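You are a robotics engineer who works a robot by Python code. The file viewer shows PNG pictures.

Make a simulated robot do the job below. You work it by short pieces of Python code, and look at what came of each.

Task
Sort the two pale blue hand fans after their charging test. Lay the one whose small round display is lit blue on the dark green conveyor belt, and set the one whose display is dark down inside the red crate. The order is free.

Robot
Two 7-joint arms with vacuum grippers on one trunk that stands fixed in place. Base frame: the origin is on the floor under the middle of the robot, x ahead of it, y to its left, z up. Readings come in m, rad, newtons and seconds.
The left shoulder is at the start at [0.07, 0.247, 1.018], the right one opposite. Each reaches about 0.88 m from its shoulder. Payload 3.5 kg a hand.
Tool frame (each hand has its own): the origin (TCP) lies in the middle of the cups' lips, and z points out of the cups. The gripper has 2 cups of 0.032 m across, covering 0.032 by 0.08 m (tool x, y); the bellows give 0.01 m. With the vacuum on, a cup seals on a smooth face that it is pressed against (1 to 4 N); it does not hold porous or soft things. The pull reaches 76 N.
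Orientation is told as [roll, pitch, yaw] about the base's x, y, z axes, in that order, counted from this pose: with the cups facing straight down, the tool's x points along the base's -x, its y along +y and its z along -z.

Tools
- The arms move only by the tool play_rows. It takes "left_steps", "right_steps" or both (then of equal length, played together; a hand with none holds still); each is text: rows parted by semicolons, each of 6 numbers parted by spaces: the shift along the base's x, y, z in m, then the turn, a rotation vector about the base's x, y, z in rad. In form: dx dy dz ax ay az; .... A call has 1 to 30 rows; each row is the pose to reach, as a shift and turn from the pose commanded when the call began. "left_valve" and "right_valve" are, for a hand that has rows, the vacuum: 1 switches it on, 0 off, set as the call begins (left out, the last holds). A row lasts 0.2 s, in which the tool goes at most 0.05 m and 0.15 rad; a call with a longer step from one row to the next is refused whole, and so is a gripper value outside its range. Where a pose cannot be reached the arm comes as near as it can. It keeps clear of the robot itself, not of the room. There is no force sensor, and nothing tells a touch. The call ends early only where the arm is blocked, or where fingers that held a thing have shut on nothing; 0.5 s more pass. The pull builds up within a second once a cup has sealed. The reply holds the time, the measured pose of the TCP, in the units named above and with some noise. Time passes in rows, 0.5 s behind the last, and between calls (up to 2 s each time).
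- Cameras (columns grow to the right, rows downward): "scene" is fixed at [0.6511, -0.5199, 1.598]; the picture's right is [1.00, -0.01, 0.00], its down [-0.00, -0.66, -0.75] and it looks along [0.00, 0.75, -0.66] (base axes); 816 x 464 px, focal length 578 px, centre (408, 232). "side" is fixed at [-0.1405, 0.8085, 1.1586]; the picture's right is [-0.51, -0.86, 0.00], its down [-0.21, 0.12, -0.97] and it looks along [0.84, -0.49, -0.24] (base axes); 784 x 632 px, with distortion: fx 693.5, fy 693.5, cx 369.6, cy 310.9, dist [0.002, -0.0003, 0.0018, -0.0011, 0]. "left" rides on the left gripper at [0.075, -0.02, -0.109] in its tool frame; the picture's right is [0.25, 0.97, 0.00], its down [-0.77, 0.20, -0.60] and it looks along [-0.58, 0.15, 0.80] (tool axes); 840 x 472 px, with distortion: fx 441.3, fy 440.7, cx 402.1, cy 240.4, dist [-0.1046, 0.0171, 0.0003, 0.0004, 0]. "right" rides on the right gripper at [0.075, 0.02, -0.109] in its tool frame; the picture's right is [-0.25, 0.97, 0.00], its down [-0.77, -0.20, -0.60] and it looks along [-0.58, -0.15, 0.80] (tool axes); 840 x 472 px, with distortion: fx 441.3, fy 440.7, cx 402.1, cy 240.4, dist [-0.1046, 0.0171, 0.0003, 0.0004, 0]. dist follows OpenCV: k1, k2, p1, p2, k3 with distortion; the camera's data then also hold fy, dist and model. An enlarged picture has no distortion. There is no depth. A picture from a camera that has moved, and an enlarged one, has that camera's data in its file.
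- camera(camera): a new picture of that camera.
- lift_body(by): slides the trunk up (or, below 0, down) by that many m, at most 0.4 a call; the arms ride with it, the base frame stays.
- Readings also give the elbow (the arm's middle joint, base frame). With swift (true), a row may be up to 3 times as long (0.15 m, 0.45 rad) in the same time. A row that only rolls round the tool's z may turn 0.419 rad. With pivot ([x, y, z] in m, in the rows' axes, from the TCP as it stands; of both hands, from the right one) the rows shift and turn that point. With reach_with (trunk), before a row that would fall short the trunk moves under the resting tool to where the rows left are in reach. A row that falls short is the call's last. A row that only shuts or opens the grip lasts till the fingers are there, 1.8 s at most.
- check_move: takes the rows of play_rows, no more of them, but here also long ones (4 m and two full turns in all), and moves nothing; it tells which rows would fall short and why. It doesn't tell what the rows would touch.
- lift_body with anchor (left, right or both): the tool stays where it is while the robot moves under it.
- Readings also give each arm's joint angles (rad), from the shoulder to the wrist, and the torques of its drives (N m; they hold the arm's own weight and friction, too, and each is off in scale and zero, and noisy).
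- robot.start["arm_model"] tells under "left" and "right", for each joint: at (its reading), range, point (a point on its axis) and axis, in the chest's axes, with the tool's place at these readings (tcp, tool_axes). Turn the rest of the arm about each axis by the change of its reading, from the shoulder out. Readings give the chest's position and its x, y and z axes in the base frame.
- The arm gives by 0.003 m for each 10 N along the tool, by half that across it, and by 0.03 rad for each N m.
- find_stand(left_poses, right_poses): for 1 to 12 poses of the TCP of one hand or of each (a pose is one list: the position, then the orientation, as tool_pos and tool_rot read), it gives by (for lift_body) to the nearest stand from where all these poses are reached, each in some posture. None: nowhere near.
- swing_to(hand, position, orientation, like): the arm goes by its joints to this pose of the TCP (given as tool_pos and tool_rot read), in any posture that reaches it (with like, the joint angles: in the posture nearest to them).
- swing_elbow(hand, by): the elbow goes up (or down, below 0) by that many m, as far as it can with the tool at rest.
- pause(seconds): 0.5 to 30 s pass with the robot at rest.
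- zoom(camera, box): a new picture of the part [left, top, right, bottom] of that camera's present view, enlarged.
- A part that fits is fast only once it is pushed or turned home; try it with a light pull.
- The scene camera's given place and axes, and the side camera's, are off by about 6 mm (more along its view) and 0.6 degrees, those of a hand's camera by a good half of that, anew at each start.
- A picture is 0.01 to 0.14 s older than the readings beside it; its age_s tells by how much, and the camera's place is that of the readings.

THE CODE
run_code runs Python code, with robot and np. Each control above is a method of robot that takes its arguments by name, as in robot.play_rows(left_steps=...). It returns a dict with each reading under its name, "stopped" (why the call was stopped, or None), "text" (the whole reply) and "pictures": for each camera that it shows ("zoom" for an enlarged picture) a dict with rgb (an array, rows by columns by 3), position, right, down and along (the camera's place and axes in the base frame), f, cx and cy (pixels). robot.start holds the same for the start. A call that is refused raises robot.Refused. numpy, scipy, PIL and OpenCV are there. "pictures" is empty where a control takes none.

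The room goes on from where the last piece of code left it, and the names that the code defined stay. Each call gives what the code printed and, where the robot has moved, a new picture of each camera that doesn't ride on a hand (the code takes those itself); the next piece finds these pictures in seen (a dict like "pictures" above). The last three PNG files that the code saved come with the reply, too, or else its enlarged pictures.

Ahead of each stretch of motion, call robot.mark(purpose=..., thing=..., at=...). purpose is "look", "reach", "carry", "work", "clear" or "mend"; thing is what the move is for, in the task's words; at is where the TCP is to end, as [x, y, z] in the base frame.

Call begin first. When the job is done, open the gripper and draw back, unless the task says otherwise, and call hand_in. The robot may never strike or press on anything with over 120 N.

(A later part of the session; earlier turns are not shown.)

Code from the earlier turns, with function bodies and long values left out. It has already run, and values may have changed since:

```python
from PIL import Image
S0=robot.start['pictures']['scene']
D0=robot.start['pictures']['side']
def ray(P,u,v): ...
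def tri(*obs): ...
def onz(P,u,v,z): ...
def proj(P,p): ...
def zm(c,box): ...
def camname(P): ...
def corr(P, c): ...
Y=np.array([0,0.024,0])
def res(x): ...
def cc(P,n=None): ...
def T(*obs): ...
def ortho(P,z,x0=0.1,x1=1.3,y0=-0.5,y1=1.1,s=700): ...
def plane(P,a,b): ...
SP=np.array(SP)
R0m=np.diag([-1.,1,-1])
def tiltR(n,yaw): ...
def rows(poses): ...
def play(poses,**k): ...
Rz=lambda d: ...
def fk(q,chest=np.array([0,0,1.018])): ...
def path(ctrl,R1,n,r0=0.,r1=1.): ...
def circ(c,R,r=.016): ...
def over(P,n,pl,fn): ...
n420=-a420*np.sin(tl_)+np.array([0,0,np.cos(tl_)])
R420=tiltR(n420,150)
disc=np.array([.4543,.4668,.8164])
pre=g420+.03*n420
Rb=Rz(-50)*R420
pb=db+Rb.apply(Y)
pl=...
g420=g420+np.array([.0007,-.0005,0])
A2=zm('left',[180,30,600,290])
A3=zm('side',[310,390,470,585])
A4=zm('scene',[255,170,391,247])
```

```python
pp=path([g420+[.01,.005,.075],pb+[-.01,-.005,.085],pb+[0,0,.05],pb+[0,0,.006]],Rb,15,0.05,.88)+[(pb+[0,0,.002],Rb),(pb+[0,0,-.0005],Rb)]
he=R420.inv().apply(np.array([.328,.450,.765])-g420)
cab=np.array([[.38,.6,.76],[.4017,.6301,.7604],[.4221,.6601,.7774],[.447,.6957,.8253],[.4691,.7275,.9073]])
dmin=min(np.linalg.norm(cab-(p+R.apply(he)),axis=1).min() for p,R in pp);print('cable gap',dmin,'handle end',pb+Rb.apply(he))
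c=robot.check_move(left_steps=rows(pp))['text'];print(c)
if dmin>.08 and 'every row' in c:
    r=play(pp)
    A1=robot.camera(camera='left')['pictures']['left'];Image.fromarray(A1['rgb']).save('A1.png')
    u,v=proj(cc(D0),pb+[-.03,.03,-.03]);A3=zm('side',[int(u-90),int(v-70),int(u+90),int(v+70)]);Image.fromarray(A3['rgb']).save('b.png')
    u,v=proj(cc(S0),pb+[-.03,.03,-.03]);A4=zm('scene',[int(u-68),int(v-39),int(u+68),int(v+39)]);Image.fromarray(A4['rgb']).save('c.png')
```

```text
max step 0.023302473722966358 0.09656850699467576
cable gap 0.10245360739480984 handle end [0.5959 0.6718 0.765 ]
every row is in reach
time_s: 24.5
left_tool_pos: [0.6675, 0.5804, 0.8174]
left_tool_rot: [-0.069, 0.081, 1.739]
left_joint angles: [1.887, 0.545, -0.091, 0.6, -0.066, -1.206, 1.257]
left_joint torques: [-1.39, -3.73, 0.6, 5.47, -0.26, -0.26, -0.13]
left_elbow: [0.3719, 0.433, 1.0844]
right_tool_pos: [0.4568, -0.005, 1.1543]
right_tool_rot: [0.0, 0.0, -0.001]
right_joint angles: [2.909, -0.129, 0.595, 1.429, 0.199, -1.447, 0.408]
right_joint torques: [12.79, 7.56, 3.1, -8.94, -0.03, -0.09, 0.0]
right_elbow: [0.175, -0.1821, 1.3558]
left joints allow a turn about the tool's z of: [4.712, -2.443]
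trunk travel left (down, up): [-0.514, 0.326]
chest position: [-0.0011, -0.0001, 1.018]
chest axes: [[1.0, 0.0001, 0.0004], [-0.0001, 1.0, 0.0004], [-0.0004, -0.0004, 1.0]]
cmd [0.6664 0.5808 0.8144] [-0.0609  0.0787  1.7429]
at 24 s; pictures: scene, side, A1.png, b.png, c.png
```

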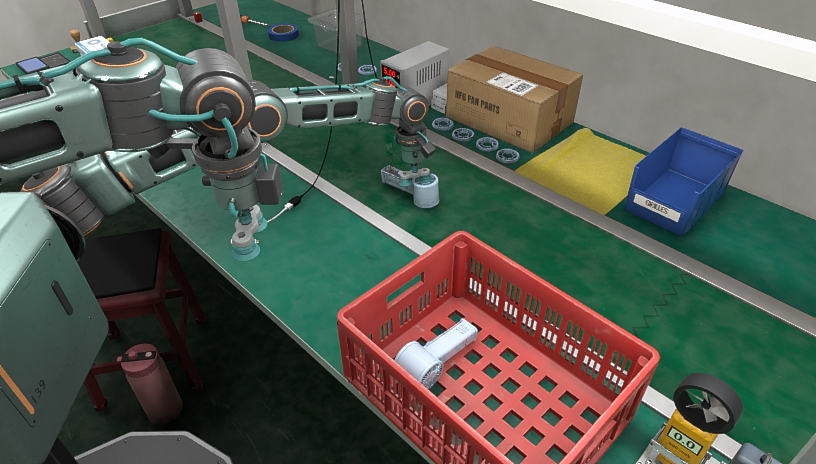

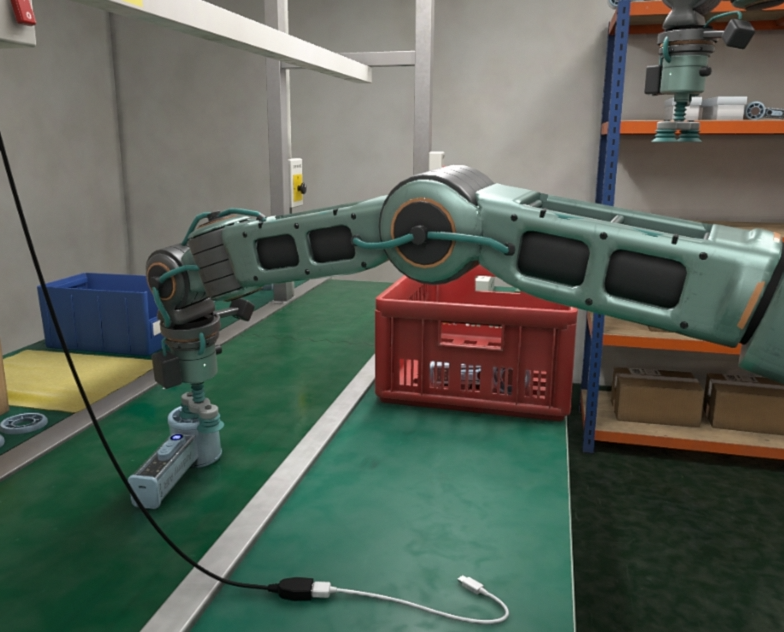

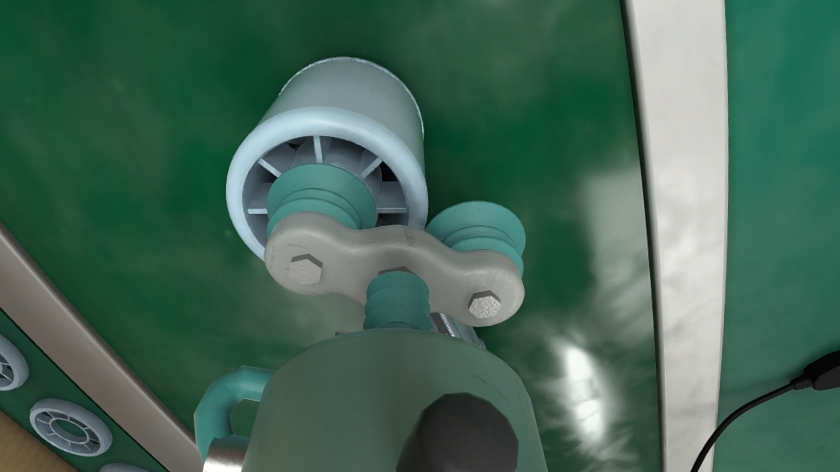

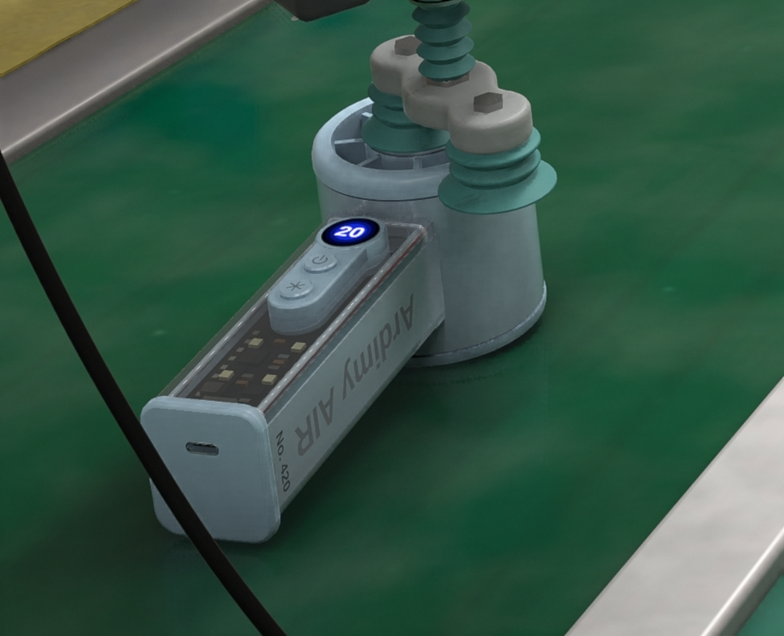

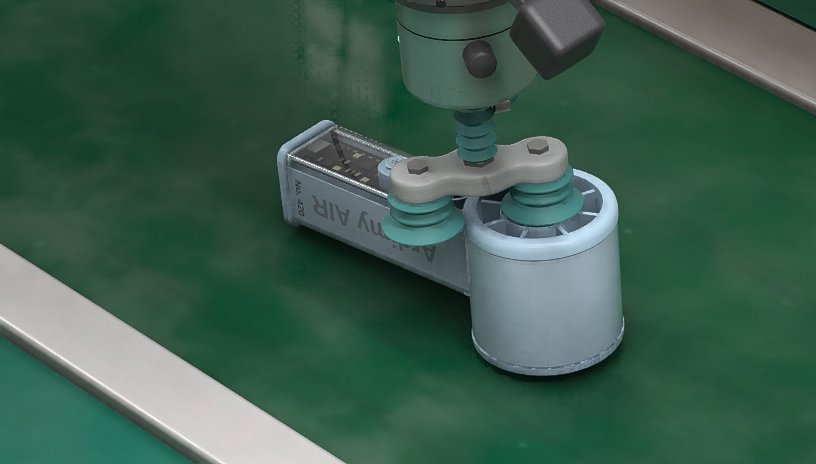

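```python
end=pb+np.array([-.10,-.08,.17])
robot.mark(purpose='clear',thing='hand fan with the lit blue display',at=end.tolist())
r=play([(pb+[0,0,.0005],Rb)],left_valve=0)
if r['left_joint torques'][0]>12:
    r=play(path([pb+[0,0,.08],pb+[-.01,-.01,.14],end],Rb,9))
A1=robot.camera(camera='left')['pictures']['left'];Image.fromarray(A1['rgb']).save('A1.png')
A3=zm('side',[90,380,290,530]);Image.fromarray(A3['rgb']).save('b.png')
A4=zm('scene',[260,140,680,440]);Image.fromarray(A4['rgb']).save('c.png')
```

```text
time_s: 25.3
left_tool_pos: [0.666, 0.5802, 0.8135]
left_tool_rot: [-0.063, 0.075, 1.741]
left_joint angles: [1.89, 0.543, -0.096, 0.609, -0.065, -1.206, 1.257]
left_joint torques: [22.02, -5.69, 0.8, -7.83, -0.05, 0.02, -0.05]
left_elbow: [0.3699, 0.4333, 1.0844]
right_tool_pos: [0.4571, -0.0047, 1.1544]
right_tool_rot: [0.0, 0.0, -0.001]
right_joint angles: [2.909, -0.131, 0.595, 1.428, 0.199, -1.447, 0.408]
right_joint torques: [12.61, 6.96, 3.31, -8.57, 0.0, 0.01, -0.01]
right_elbow: [0.1757, -0.1825, 1.3567]
left joints allow a turn about the tool's z of: [4.712, -2.443]
trunk travel left (down, up): [-0.514, 0.326]
chest position: [-0.0008, 0.0003, 1.0179]
chest axes: [[1.0, -0.0001, 0.0002], [0.0001, 1.0, 0.0001], [-0.0002, -0.0001, 1.0]]
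cmd [0.6664 0.5808 0.8154] [-0.0609  0.0787  1.7429]
max step 0.033628320190164145 0.0
time_s: 27.6
left_tool_pos: [0.5655, 0.5004, 0.9861]
left_tool_rot: [-0.058, 0.076, 1.741]
left_joint angles: [2.592, 0.335, -0.374, 1.379, -0.047, -1.098, 1.293]
left_joint torques: [16.85, -8.79, 1.09, -7.59, -0.11, 0.01, -0.13]
left_elbow: [0.2664, 0.3752, 1.2872]
right_tool_pos: [0.4573, -0.0044, 1.1542]
right_tool_rot: [0.0, 0.0, -0.001]
right_joint angles: [2.909, -0.131, 0.595, 1.428, 0.199, -1.447, 0.408]
right_joint torques: [13.01, 7.51, 3.13, -8.49, -0.02, 0.02, 0.02]
right_elbow: [0.178, -0.1842, 1.3533]
left joints allow a turn about the tool's z of: [5.061, -2.618]
trunk travel left (down, up): [-0.514, 0.326]
chest position: [-0.0007, 0.0005, 1.0181]
chest axes: [[1.0, 0.0, 0.0], [0.0, 1.0, -0.0001], [0.0, 0.0001, 1.0]]
cmd [0.5664 0.5008 0.9849] [-0.0609  0.0787  1.7429]
at 28 s; pictures: scene, side, A1.png, b.png, c.png
```

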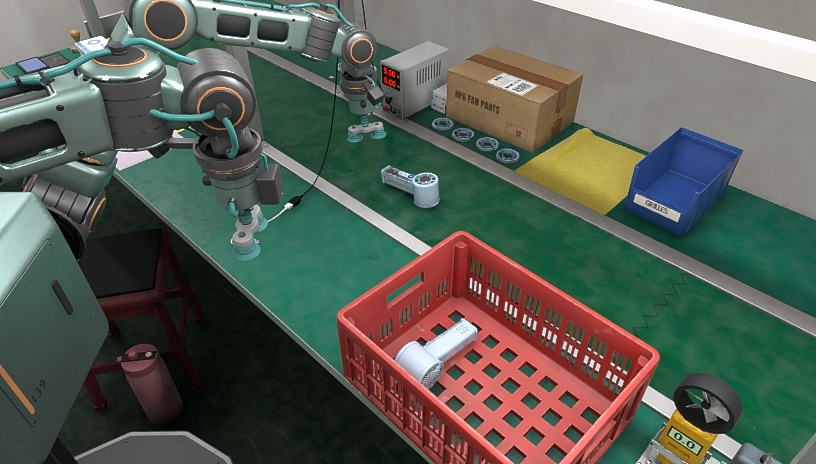

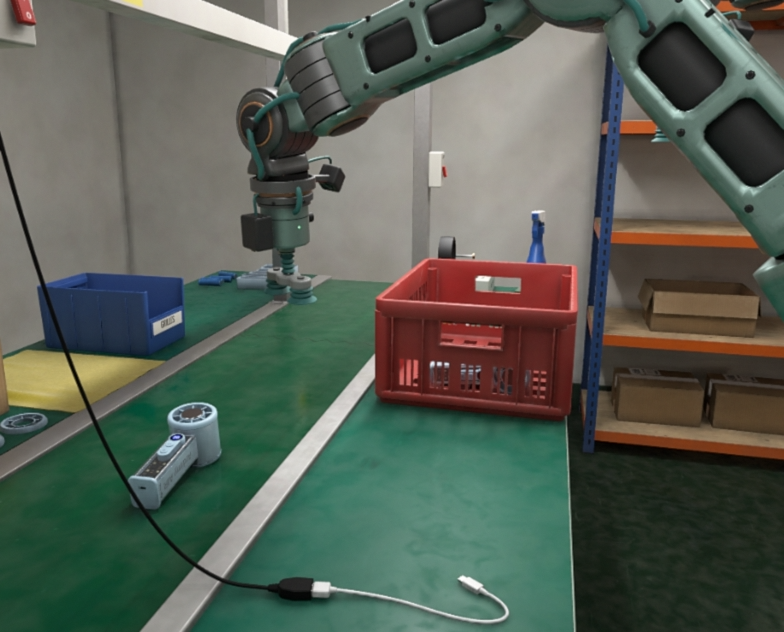

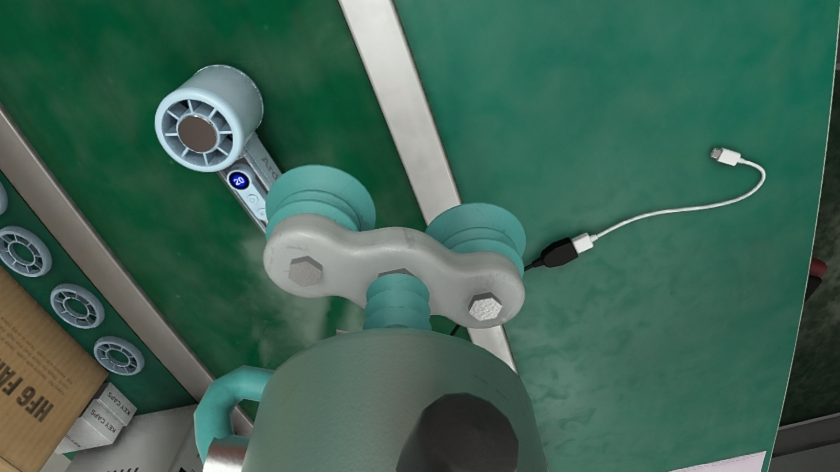

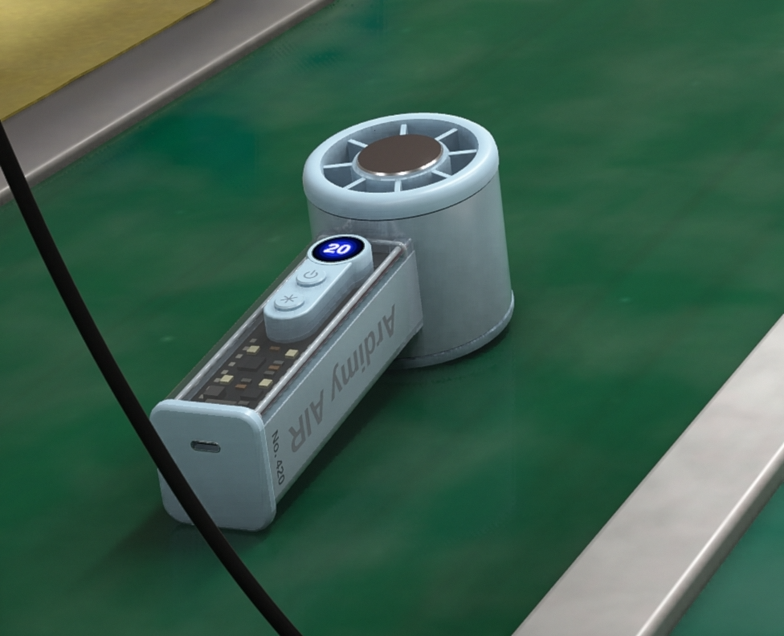

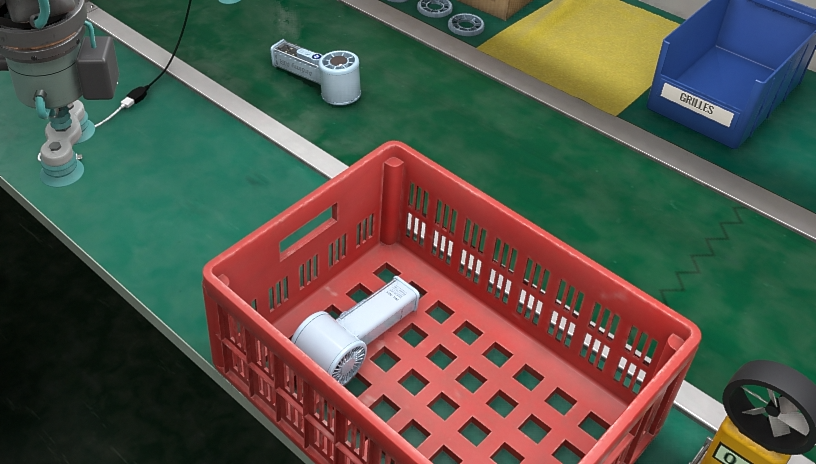

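Request:
hand_in()

```text
Handed in.
```

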